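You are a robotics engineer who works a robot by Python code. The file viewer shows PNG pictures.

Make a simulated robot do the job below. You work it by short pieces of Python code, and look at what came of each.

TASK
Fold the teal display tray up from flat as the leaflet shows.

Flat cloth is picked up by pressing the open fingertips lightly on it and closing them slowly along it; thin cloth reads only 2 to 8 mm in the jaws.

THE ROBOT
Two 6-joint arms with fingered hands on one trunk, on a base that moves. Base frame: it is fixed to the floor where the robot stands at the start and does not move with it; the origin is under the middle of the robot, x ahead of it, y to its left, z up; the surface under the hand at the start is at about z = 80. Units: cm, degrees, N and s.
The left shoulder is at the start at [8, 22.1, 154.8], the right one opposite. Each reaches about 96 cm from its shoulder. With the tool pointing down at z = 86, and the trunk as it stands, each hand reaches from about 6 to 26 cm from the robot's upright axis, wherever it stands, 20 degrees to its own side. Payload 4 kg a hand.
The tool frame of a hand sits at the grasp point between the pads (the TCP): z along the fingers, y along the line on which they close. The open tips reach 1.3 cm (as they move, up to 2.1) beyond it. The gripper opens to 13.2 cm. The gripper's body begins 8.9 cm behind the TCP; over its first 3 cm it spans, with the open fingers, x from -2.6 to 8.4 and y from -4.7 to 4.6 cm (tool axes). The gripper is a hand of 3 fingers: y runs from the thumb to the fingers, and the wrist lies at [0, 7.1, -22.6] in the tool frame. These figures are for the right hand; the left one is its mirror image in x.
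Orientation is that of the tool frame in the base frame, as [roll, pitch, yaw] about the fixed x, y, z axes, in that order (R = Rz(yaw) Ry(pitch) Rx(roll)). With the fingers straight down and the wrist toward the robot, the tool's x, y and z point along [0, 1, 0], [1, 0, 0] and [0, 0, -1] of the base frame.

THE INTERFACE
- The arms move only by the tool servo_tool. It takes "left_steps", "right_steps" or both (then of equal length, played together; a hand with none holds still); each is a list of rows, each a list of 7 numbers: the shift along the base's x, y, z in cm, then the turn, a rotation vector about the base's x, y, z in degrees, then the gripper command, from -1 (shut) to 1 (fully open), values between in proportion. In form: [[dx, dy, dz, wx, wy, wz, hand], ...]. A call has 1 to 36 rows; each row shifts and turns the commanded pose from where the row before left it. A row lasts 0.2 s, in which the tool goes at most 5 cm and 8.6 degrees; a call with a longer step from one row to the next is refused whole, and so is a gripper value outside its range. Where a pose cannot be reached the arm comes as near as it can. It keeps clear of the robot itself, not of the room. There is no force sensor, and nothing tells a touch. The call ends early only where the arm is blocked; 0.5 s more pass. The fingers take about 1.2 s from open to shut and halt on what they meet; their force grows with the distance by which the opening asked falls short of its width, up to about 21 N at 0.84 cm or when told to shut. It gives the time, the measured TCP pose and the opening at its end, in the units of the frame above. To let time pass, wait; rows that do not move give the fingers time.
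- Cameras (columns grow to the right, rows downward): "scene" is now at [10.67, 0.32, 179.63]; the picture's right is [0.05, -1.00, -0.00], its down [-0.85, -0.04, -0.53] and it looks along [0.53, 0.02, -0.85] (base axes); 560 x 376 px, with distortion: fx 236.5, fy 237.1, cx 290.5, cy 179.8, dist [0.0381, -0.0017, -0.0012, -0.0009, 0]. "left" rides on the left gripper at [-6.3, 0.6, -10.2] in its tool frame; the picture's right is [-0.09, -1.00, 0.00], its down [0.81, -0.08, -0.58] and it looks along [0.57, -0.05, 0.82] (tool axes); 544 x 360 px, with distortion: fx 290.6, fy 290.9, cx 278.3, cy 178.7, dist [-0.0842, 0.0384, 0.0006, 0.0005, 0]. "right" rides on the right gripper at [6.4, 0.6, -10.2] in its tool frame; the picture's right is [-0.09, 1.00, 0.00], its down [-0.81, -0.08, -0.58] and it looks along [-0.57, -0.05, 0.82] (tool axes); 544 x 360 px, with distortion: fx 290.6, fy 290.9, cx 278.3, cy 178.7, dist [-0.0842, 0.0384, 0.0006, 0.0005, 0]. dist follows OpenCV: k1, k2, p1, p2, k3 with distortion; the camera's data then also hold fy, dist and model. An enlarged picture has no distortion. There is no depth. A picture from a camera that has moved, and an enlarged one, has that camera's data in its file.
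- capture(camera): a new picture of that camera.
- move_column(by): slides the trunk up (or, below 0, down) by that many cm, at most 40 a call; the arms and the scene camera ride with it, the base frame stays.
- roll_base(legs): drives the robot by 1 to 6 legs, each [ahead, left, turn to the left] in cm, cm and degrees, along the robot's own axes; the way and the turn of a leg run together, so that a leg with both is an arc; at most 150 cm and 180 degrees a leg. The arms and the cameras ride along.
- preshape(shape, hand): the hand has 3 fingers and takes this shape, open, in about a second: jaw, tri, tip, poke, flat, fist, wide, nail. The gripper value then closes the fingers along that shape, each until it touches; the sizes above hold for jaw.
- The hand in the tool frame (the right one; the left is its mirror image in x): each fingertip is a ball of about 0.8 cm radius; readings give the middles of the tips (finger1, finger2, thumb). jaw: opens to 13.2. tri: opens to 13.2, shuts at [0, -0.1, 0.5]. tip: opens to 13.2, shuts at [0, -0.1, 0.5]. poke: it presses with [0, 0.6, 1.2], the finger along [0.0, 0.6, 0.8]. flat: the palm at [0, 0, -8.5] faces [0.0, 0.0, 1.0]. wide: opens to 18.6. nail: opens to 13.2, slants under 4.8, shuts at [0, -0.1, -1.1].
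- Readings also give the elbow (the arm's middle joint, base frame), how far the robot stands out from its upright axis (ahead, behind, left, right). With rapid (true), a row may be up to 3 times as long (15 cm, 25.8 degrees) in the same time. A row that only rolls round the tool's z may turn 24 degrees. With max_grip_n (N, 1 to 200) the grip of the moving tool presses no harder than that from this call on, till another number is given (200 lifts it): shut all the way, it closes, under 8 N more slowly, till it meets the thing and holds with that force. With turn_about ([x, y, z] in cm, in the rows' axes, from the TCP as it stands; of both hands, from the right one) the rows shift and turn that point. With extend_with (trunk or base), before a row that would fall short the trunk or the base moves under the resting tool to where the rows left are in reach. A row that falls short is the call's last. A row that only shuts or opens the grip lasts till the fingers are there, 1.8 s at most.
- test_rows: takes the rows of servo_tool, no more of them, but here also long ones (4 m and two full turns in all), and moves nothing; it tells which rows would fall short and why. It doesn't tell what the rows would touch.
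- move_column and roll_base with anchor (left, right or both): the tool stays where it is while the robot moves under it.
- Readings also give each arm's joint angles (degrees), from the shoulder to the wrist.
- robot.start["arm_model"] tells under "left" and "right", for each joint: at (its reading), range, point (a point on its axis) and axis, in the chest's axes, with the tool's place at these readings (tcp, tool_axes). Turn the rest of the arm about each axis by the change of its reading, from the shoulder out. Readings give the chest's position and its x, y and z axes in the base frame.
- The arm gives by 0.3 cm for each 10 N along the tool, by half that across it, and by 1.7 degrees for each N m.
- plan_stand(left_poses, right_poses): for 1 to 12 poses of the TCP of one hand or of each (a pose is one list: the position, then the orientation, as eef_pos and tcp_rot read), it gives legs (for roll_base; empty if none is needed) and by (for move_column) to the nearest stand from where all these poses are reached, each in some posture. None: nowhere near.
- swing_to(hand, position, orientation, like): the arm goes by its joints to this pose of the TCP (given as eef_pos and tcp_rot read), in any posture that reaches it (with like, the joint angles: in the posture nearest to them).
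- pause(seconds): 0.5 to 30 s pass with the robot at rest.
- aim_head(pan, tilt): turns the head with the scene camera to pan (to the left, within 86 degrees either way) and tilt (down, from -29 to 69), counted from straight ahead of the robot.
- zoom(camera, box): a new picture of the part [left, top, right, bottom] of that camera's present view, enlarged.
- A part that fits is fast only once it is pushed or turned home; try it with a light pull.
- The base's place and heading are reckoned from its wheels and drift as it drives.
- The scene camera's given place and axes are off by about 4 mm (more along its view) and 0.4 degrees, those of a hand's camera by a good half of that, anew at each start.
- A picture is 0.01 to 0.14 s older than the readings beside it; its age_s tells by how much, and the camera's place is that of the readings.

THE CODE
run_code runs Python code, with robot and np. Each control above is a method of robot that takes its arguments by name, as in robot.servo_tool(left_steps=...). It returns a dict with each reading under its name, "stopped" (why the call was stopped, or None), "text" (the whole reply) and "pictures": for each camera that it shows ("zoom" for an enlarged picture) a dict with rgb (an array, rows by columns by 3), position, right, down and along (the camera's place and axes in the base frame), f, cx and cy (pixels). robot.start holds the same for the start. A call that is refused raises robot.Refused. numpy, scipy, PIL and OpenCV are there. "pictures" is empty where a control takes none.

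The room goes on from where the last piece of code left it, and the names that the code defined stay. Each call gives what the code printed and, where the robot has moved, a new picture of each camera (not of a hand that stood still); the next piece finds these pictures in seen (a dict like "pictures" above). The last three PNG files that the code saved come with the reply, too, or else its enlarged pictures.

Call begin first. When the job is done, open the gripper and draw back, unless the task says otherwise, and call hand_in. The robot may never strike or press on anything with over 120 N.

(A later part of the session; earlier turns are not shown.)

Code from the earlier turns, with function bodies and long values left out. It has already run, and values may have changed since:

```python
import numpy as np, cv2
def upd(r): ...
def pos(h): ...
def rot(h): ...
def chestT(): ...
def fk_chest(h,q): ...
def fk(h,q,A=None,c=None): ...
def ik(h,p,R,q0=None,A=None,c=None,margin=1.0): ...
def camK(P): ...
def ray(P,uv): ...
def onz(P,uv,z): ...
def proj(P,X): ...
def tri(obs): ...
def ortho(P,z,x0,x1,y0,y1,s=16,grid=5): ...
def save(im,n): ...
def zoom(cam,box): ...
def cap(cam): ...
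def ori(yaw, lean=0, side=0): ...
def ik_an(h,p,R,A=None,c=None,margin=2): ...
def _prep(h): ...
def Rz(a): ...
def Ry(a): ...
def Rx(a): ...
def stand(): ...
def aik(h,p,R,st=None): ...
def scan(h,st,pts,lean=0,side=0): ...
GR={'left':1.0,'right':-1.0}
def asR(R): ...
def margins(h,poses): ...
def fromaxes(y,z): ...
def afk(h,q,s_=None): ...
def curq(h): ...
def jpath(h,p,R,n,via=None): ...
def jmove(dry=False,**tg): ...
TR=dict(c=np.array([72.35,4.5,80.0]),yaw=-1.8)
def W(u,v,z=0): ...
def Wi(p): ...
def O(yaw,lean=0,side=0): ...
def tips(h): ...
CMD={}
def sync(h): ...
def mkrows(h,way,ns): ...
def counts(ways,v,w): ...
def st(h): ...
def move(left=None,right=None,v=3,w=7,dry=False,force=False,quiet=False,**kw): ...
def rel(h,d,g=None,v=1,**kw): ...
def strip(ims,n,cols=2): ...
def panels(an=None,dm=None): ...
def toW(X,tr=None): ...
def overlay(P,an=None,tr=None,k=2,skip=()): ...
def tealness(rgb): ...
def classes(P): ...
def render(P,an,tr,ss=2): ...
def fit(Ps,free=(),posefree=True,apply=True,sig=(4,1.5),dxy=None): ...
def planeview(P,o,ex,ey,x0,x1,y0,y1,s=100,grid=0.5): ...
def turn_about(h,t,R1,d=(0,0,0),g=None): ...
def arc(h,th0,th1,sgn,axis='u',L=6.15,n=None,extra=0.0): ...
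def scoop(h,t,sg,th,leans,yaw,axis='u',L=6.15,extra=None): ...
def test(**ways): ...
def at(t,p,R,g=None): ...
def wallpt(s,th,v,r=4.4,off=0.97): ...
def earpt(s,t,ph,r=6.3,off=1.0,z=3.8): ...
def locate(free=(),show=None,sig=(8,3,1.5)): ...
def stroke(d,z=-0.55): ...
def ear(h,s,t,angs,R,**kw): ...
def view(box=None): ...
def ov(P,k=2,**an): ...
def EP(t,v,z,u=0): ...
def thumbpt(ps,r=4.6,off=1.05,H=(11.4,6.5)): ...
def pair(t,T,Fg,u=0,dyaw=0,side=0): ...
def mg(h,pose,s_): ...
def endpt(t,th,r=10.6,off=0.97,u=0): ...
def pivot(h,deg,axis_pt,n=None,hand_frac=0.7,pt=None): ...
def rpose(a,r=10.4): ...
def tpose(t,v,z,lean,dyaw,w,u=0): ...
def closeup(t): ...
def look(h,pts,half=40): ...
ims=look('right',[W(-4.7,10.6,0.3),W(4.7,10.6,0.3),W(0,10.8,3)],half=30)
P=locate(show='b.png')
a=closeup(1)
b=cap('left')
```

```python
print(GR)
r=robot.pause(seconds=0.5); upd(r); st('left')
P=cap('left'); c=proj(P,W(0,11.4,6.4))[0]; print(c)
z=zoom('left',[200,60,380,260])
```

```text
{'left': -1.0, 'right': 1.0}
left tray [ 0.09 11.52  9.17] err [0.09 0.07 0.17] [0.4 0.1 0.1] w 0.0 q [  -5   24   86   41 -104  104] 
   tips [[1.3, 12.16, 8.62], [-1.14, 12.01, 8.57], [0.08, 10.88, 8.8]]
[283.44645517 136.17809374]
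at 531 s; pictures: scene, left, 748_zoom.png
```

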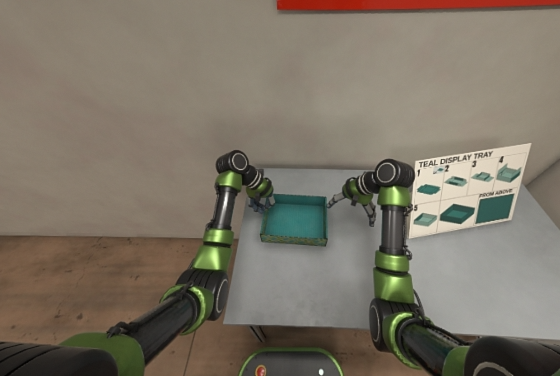

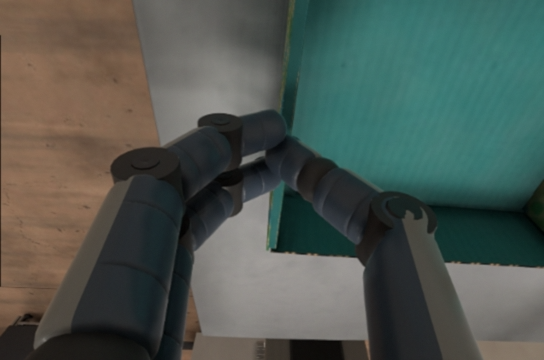

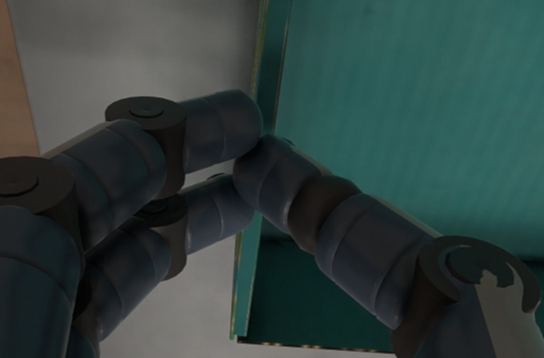

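```python
e0=pos('left')[2]-CMD['left'][0][2]
for i in range(10):
    rel('left',[0,0,-0.8 if i==0 else -0.2],v=0.4,quiet=True)
    e=pos('left')[2]-CMD['left'][0][2]
    print(i,np.round(Wi(pos('left')),2),round(e-e0,2),[np.round(Wi(t),2).tolist() for t in tips('left')])
    if e-e0>0.3: break
a=closeup(1); b=zoom('left',[200,60,380,260]); strip([a,b],'a.png')
```

```text
0 [-1.000e-02  1.172e+01  8.220e+00] -0.15 [[1.26, 11.99, 7.87], [-1.26, 12.02, 7.84], [0.03, 11.6, 7.98]]
1 [-0.03 11.57  8.1 ] -0.07 [[1.24, 11.84, 7.75], [-1.28, 11.87, 7.72], [0.01, 11.45, 7.86]]
2 [-0.07 11.52  7.89] -0.08 [[1.2, 11.8, 7.54], [-1.32, 11.83, 7.51], [-0.03, 11.4, 7.65]]
3 [-0.05 11.66  7.68] -0.09 [[1.22, 11.94, 7.33], [-1.3, 11.97, 7.3], [-0.01, 11.55, 7.44]]
4 [-1.000e-02  1.165e+01  7.490e+00] -0.08 [[1.26, 11.92, 7.14], [-1.26, 11.95, 7.11], [0.03, 11.53, 7.25]]
5 [-0.   11.64  7.45] 0.08 [[1.27, 11.91, 7.1], [-1.25, 11.94, 7.07], [-0.01, 11.61, 7.28]]
6 [-0.02 11.6   7.3 ] 0.13 [[1.25, 11.87, 6.95], [-1.17, 11.71, 6.89], [0.0, 11.55, 7.22]]
7 [-1.000e-02  1.158e+01  7.260e+00] 0.29 [[1.26, 11.85, 6.91], [-1.16, 11.69, 6.85], [0.01, 11.53, 7.18]]
8 [ 0.07 11.54  7.23] 0.46 [[1.23, 11.97, 6.77], [-1.07, 11.89, 6.86], [0.1, 11.69, 7.14]]
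at 536 s; pictures: scene, left, a.png
```

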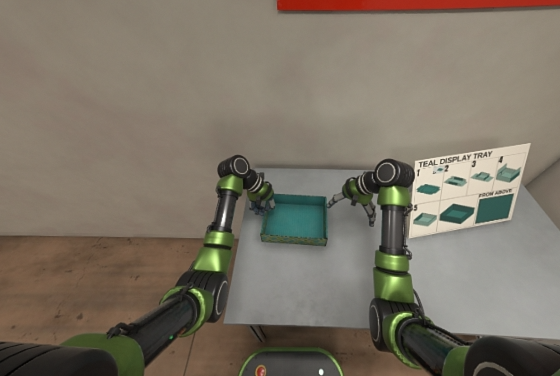

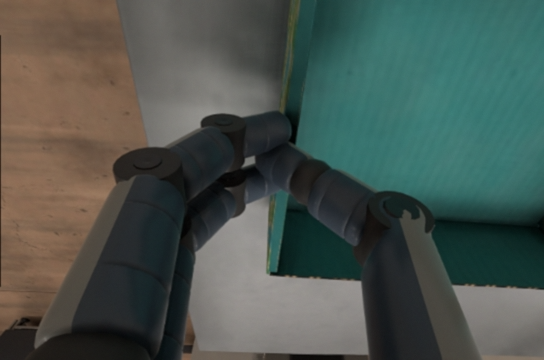

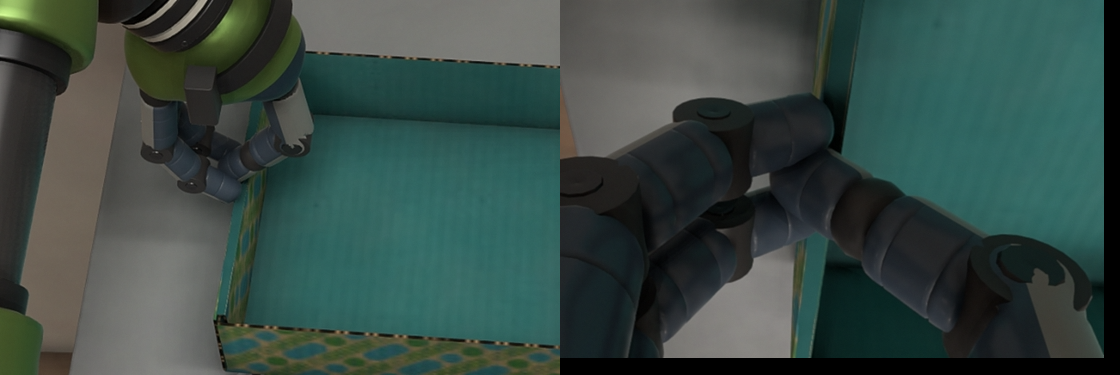

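```python
rel('left',[0,0,4],v=1)
move(left=(None,None,1)); upd(robot.pause(seconds=0.8)); st('left')
move(left=(EP(1,24,14),O(110,-10),1))
move(right=[(W(-1,-2,15),O(-100,-10),1),(W(-1,1,11),O(-100,-35),1)])
ims=look('right',[W(-4.7,10.6,0.3),W(4.7,10.6,0.3),W(0,10.8,3)],half=30)
P=cap('right')
strip(ims+[P],'a.png')
```

```text
left tray [1.000e-02 1.155e+01 1.056e+01] err [ 0.02  0.1  -0.04] [ 0.4  0.2 -0. ] w 0.0 q [  -5   24   88   42 -106  105] 
   tips [[1.17, 11.97, 10.1], [-1.07, 11.86, 10.07], [0.0, 11.47, 10.36]]
left tray [ 0.02 11.55 10.55] err [ 0.03  0.1  -0.05] [ 0.4  0.2 -0. ] w 13.13 q [  -5   24   88   42 -106  105] 
   tips [[1.23, 18.97, 10.14], [-1.16, 18.98, 10.12], [0.06, 4.04, 10.14]]
left tray [ 0.02 11.55 10.55] err [ 0.03  0.1  -0.05] [ 0.4  0.2 -0. ] w 13.16 q [  -5   24   88   42 -106  105] 
   tips [[1.23, 18.97, 10.14], [-1.16, 18.98, 10.12], [0.06, 4.04, 10.14]]
left tray [ 0.09 24.17 14.13] err [0.1  0.17 0.13] [0.2 0.1 0.1] w 13.16 q [  13   23   93   52 -104  112] 
   tips [[-1.26, 31.38, 12.41], [-3.51, 30.57, 12.38], [2.69, 17.18, 15.05]]
right tray [-1.1   1.01 11.08] err [-0.09  0.01  0.08] [0.  0.  0.2] w 13.19 q [ -5  11  94  70 -76 109] 
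   tips [[-0.89, -4.89, 6.37], [-3.26, -4.49, 6.46], [-0.08, 7.33, 15.1]]
at 543 s; pictures: scene, right, left, a.png
```

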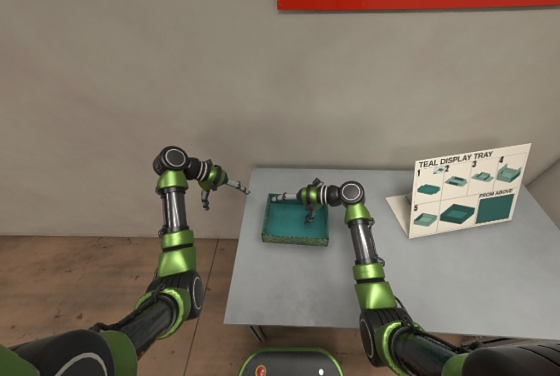

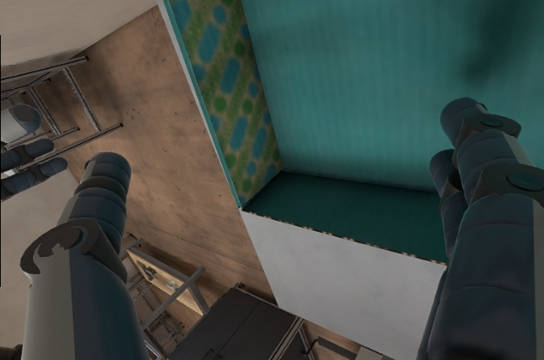

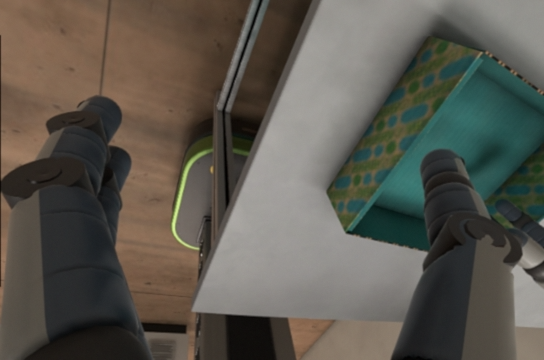

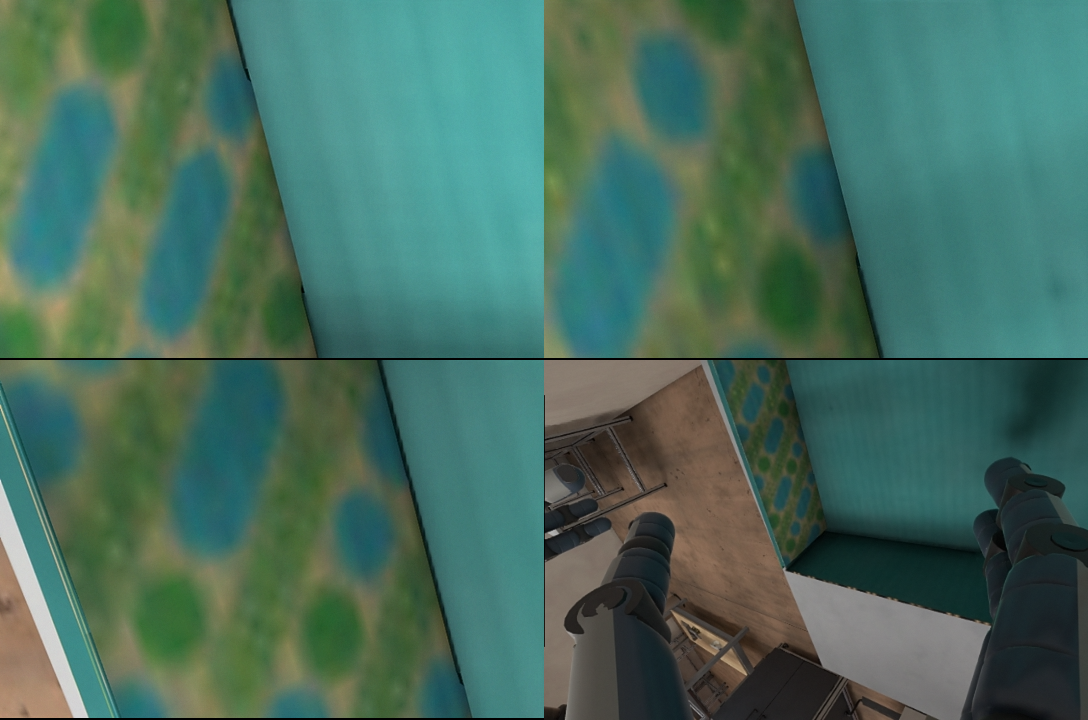

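```python
move(right=[(W(-1,-2,15),O(-100,-10),1),(EP(-1,17,16,-6),O(-110,0),1)])
P=locate(); print(TR)
move(left=[(EP(1,13,12),O(92,0),0.0),(EP(1,10.5,10),O(90,0),0.0)])
upd(robot.pause(seconds=0.8)); st('left')
a=closeup(1); b=cap('left'); strip([a,b],'a.png')
```

```text
right tray [ -6.34 -17.05  16.14] err [-0.34 -0.03  0.14] [-0.1  0.1  0.1] w 13.19 q [   3   11  118   39 -107  130] 
   tips [[-7.74, -24.45, 15.6], [-9.99, -23.59, 15.68], [-3.85, -9.93, 15.75]]
fit [71.28 12.53] -3.87 {}
{'c': array([71.65672   , 12.97914631, 80.        ]), 'yaw': -3.872878416816576}
left tray [-0.03 10.58 10.22] err [-0.03  0.08  0.22] [0.3 0.1 0.2] w 6.27 q [  -7   24   87   41 -104  106] 
   tips [[1.18, 14.62, 9.71], [-1.21, 14.46, 9.69], [-0.0, 6.65, 9.8]]
left tray [ 0.15 10.61 10.09] err [0.15 0.1  0.09] [0.2 0.1 0.2] w 6.54 q [  -7   24   87   41 -104  106] 
   tips [[1.35, 14.76, 9.66], [-1.07, 14.7, 9.58], [0.18, 6.4, 9.65]]
at 548 s; pictures: scene, right, left, a.png
```

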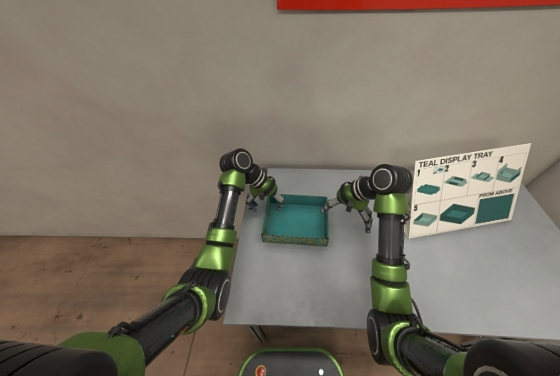

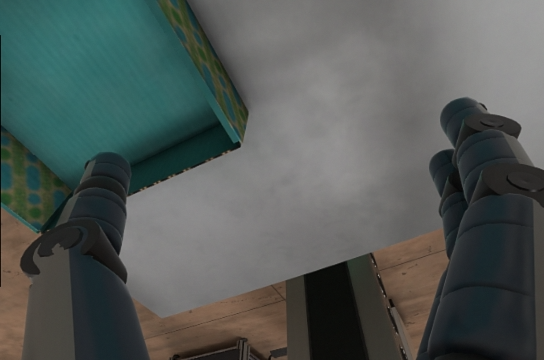

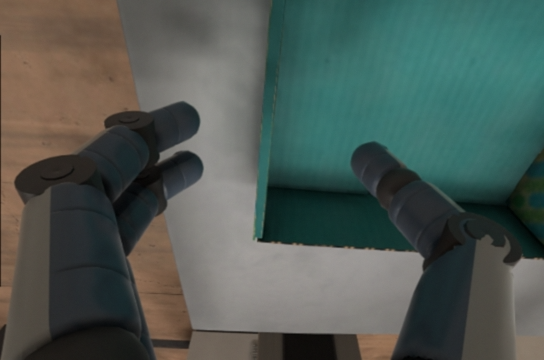

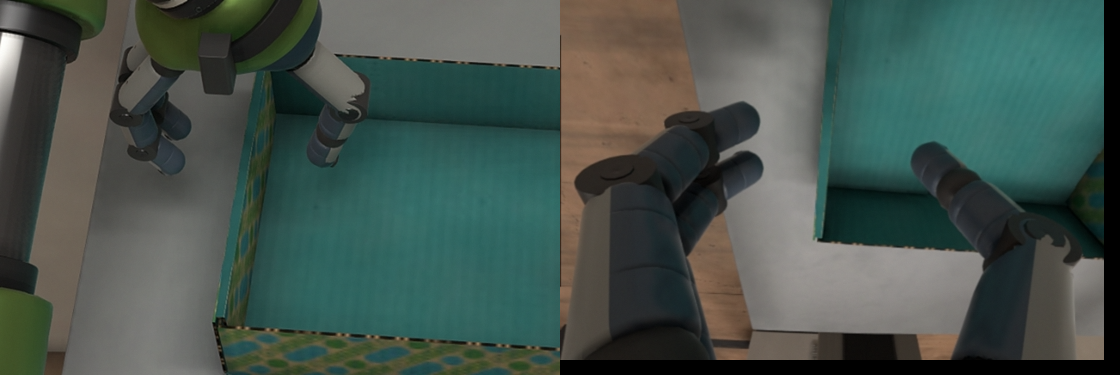

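```python
move(left=(EP(1,10.5,2.8),O(90,0),None),v=1.5)
move(left=(EP(1,8.8,2.8),None,None),v=0.6,quiet=True)
move(left=(EP(1,4.5,2.8),None,None),v=0.4)
a=view(); b=cap('left'); strip([a,b],'a.png')
```

```text
left tray [-0.08 10.51  2.84] err [-0.08  0.01  0.04] [0.2 0.2 0.2] w 6.54 q [ -7  22  78  40 -96  99] 
   tips [[1.13, 14.65, 2.41], [-1.29, 14.6, 2.33], [-0.05, 6.29, 2.4]]
left tray [-0.22  4.68  2.71] err [-0.21  0.19 -0.09] [0.4 0.1 0.2] w 6.54 q [-13  23  77  39 -92 103] 
   tips [[0.98, 8.82, 2.3], [-1.44, 8.77, 2.21], [-0.19, 0.46, 2.25]]
at 553 s; pictures: scene, left, a.png
```

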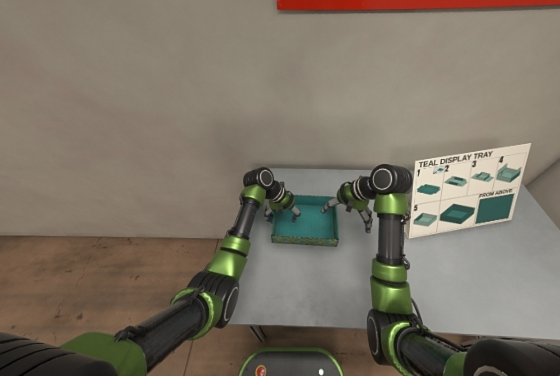

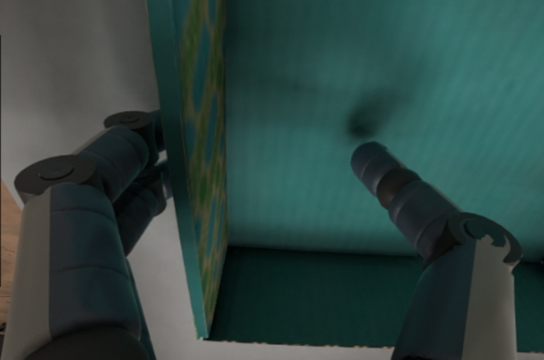

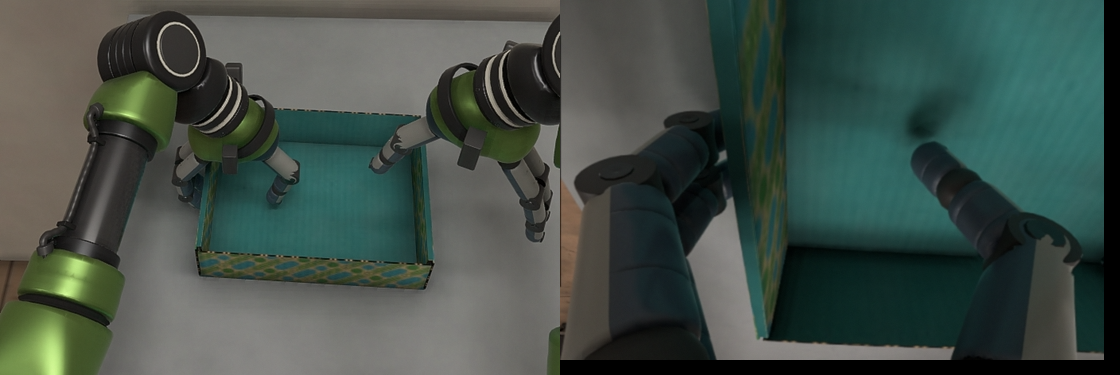

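```python
move(left=(EP(1,0.2,2.8),None,None),v=0.4)
move(left=[(EP(1,2.2,2.9),None,None)],v=0.7,quiet=True)
move(left=[(EP(1,2.4,11),None,None)],v=1.5,quiet=True)
move(left=(EP(1,16,14),O(110,-10),1))
TR['c']=W(0,-8.3,0)
P=locate(show='b.png'); print(TR)
```

```text
left tray [-0.28  0.31  3.13] err [-0.27  0.13  0.33] [0.4 0.1 0.2] w 6.58 q [-18  24  75  38 -88 107] 
   tips [[0.93, 4.46, 2.72], [-1.49, 4.4, 2.63], [-0.25, -3.9, 2.67]]
left tray [-0.19 16.23 14.14] err [-0.18  0.25  0.14] [-0.1  0.2  0.2] w 12.95 q [  4  20  98  49 -99 119] 
   tips [[-1.52, 23.34, 12.41], [-3.81, 22.45, 12.38], [2.33, 9.37, 15.04]]
fit [70.83  4.59] -2.96 {}
{'c': array([71.20698142,  5.04247729, 80.        ]), 'yaw': -2.9557969513971103}
at 560 s; pictures: scene, left, b.png
```

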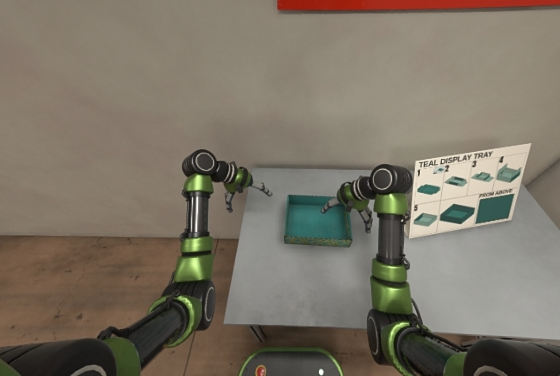

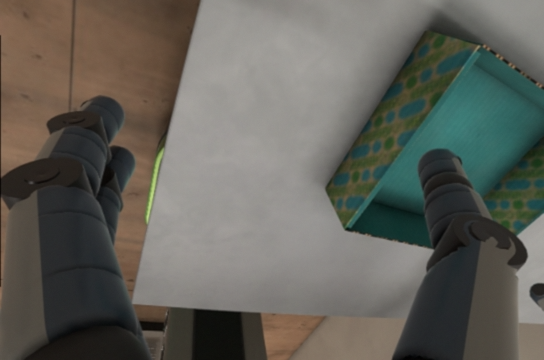

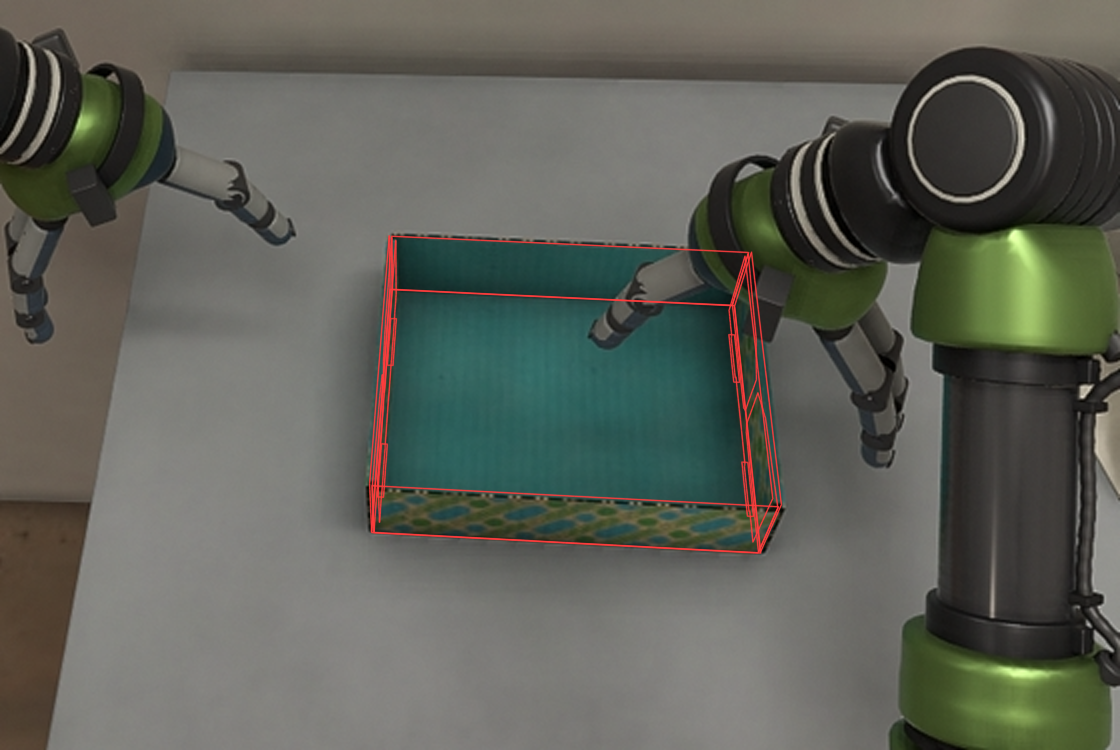

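```python
move(right=[(W(-1,-2,15),O(-100,-10),1),(W(-1,1,11.5),O(-100,-35),1)],quiet=True)
ims=look('right',[W(-4.7,10.6,0.3),W(4.7,10.6,0.3)],half=30)
move(right=[(W(-1,-2,15),O(-100,-10),1),(W(-10,-12,24),O(-110,0),1)])
ok=move(left=[(W(-1,12,15),O(100,-10),1),(W(-1,3,12),O(100,-35),1)],dry=True); print(ok)
print(pos('right'),tips('right'))
strip(ims,'a.png')
```

```text
right rows 10 margin -5.8 jump 6.2 [   9.   15.  127.   46. -121.  137.]
Traceback (most recent call last):
  File "code128", line 3, in <module>
    move(right=[(W(-1,-2,15),O(-100,-10),1),(W(-10,-12,24),O(-110,0),1)])
    ~~~~^^^^^^^^^^^^^^^^^^^^^^^^^^^^^^^^^^^^^^^^^^^^^^^^^^^^^^^^^^^^^^^^^
  File "code25", line 34, in move
    if not ok and not force: raise RuntimeError('path not reachable')
                             ^^^^^^^^^^^^^^^^^^^^^^^^^^^^^^^^^^^^^^^^
RuntimeError: path not reachable
at 563 s; pictures: scene, right, 799_zoom.png, 800_zoom.png
```

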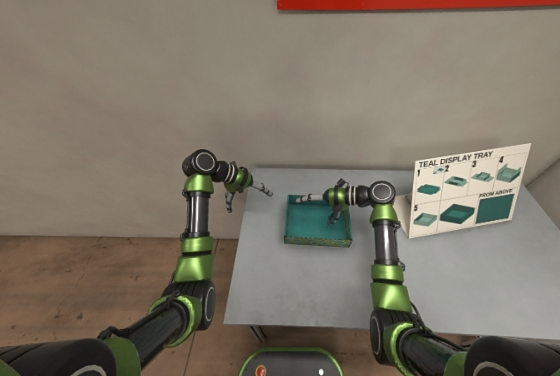

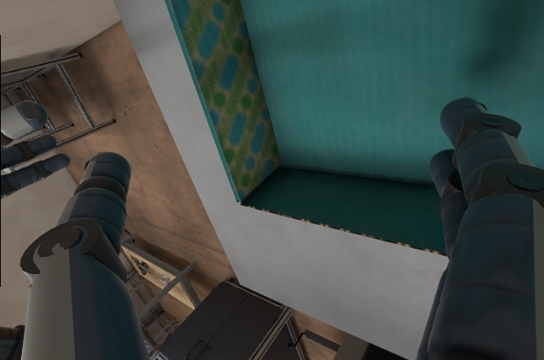

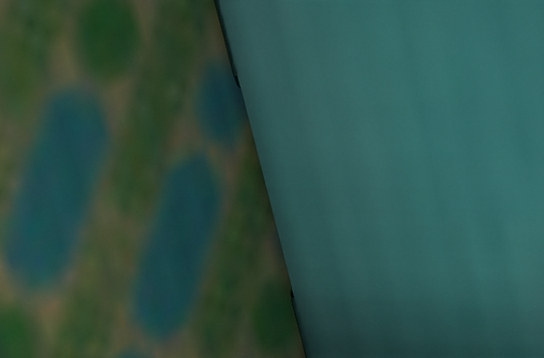

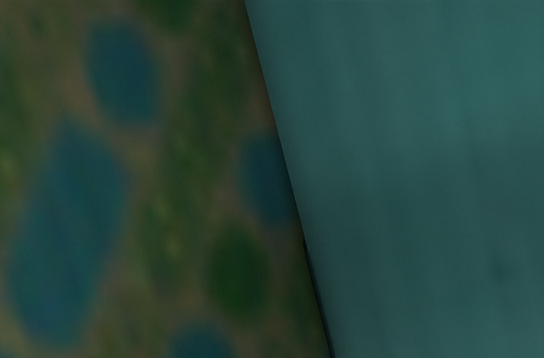

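```python
wr=[(W(-1,-2,15),O(-100,-10),1),(W(-5,-15,16),O(-105,0),1)]
if move(right=wr,dry=True): move(right=wr)
wl=[(W(-1,12,15),O(100,-10),1),(W(-1,5,12.5),O(100,-35),1)]
if move(left=wl,dry=True):
    move(left=wl)
    ims=look('left',[W(-4.7,-10.6,0.3),W(4.7,-10.6,0.3),W(0,-10.8,3)],half=30)
    strip(ims+[cap('left')],'a.png')
```

```text
right rows 9 margin 1.7 jump 6.2 [  12.   15.  111.   44. -113.  119.]
right tray [ -5.33 -15.16  16.08] err [-0.34 -0.14  0.08] [ 0.1 -0.1  0.2] w 13.19 q [  12   14  113   44 -114  119] 
   tips [[-6.07, -22.65, 15.52], [-8.38, -21.99, 15.6], [-3.47, -7.84, 15.71]]
left rows 9 margin 17.4 jump 6.5 [-10.  16.  88.  71. -79. 109.]
left tray [-1.14  5.12 12.54] err [-0.14  0.12  0.04] [0.5 0.3 0.4] w 13.19 q [-10  15  91  70 -79 110] 
   tips [[-0.99, 11.04, 7.95], [-3.42, 10.62, 7.96], [-0.05, -1.2, 16.51]]
at 568 s; pictures: scene, right, left, a.png
```

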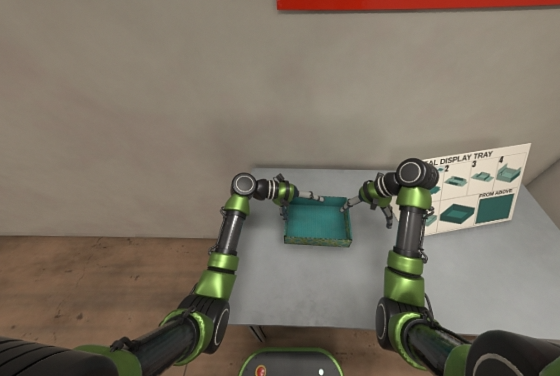

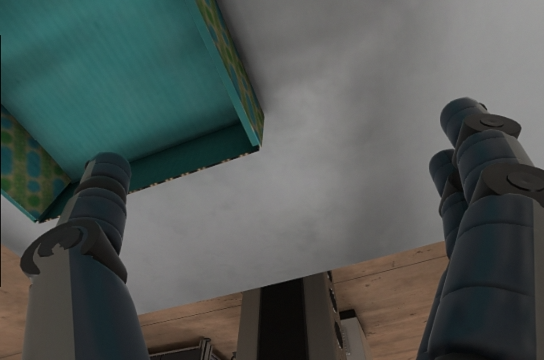

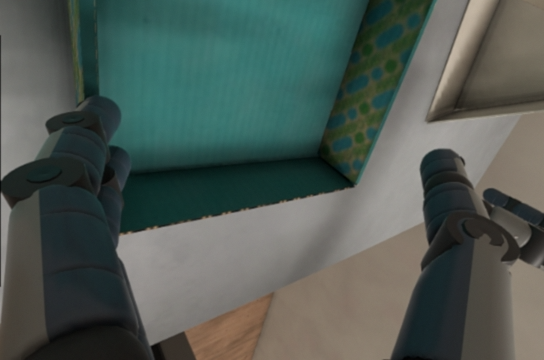

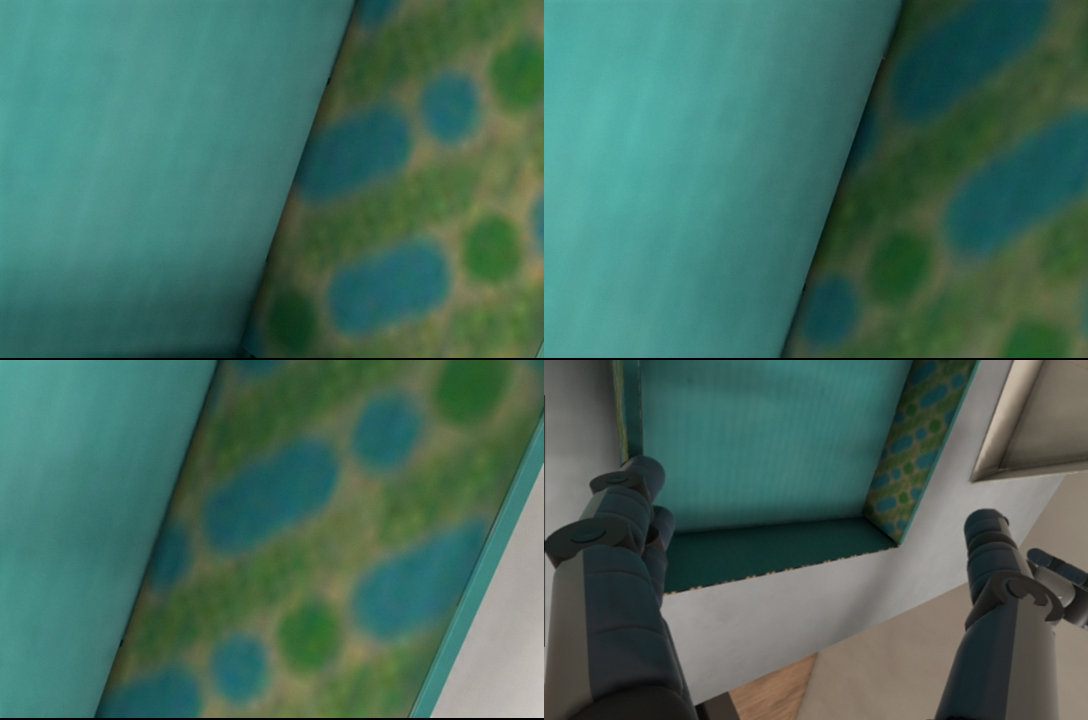

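```python
move(left=[(W(-1,6,17),O(100,-25),1),(W(-3,22,18),O(105,-5),1)],quiet=True)
r=upd(robot.move_column(by=14)); print(r['stopped'])
r=upd(robot.roll_base(legs=[[-14,0,0]])); print(r['stopped'])
r=upd(robot.pause(seconds=5)); sync('left'); sync('right')
print(pos('left'),pos('right'))
P=cap('scene')
c=proj(P,W(0,0,3))[0]; a=zoom('scene',[c[0]-45,c[1]-30,c[0]+45,c[1]+30])
c=proj(P,np.array([70,-50,92.]))[0]; b=zoom('scene',[c[0]-66,c[1]-44,c[0]+66,c[1]+44])
strip([a,b],'a.png')
```

```text
None
None
[ 54.83  27.15 112.35] [ 50.88  -9.96 109.98]
at 579 s; pictures: scene, right, left, a.png
```

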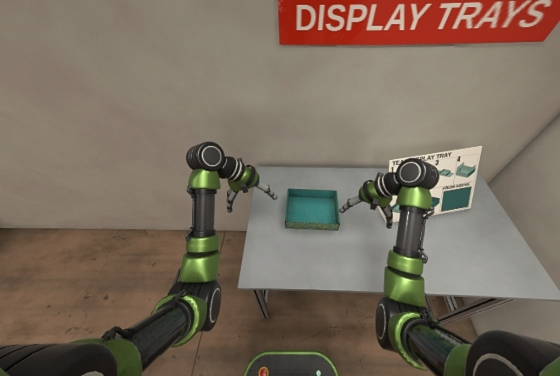

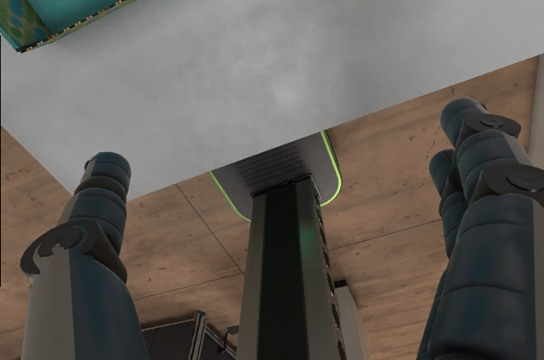

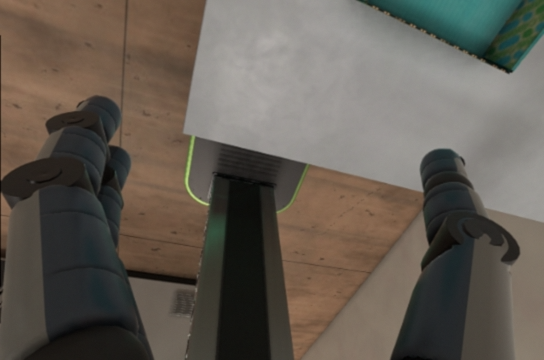

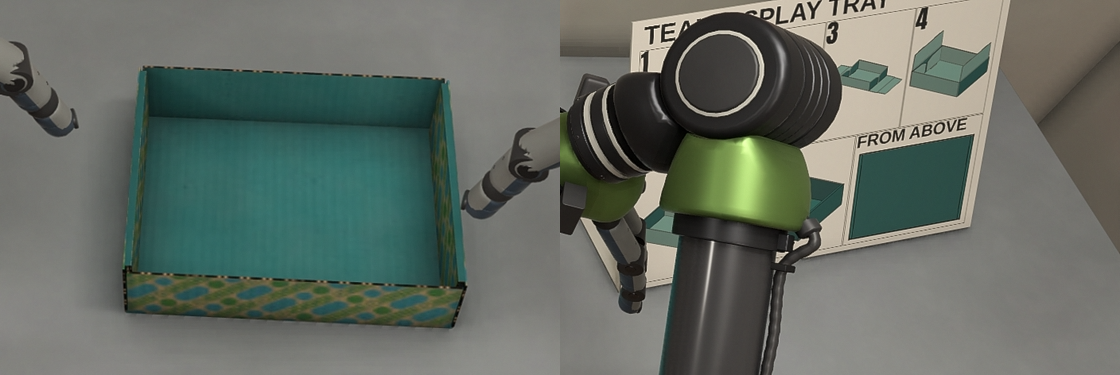

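Request:
hand_in()

```text
Handed in.
```

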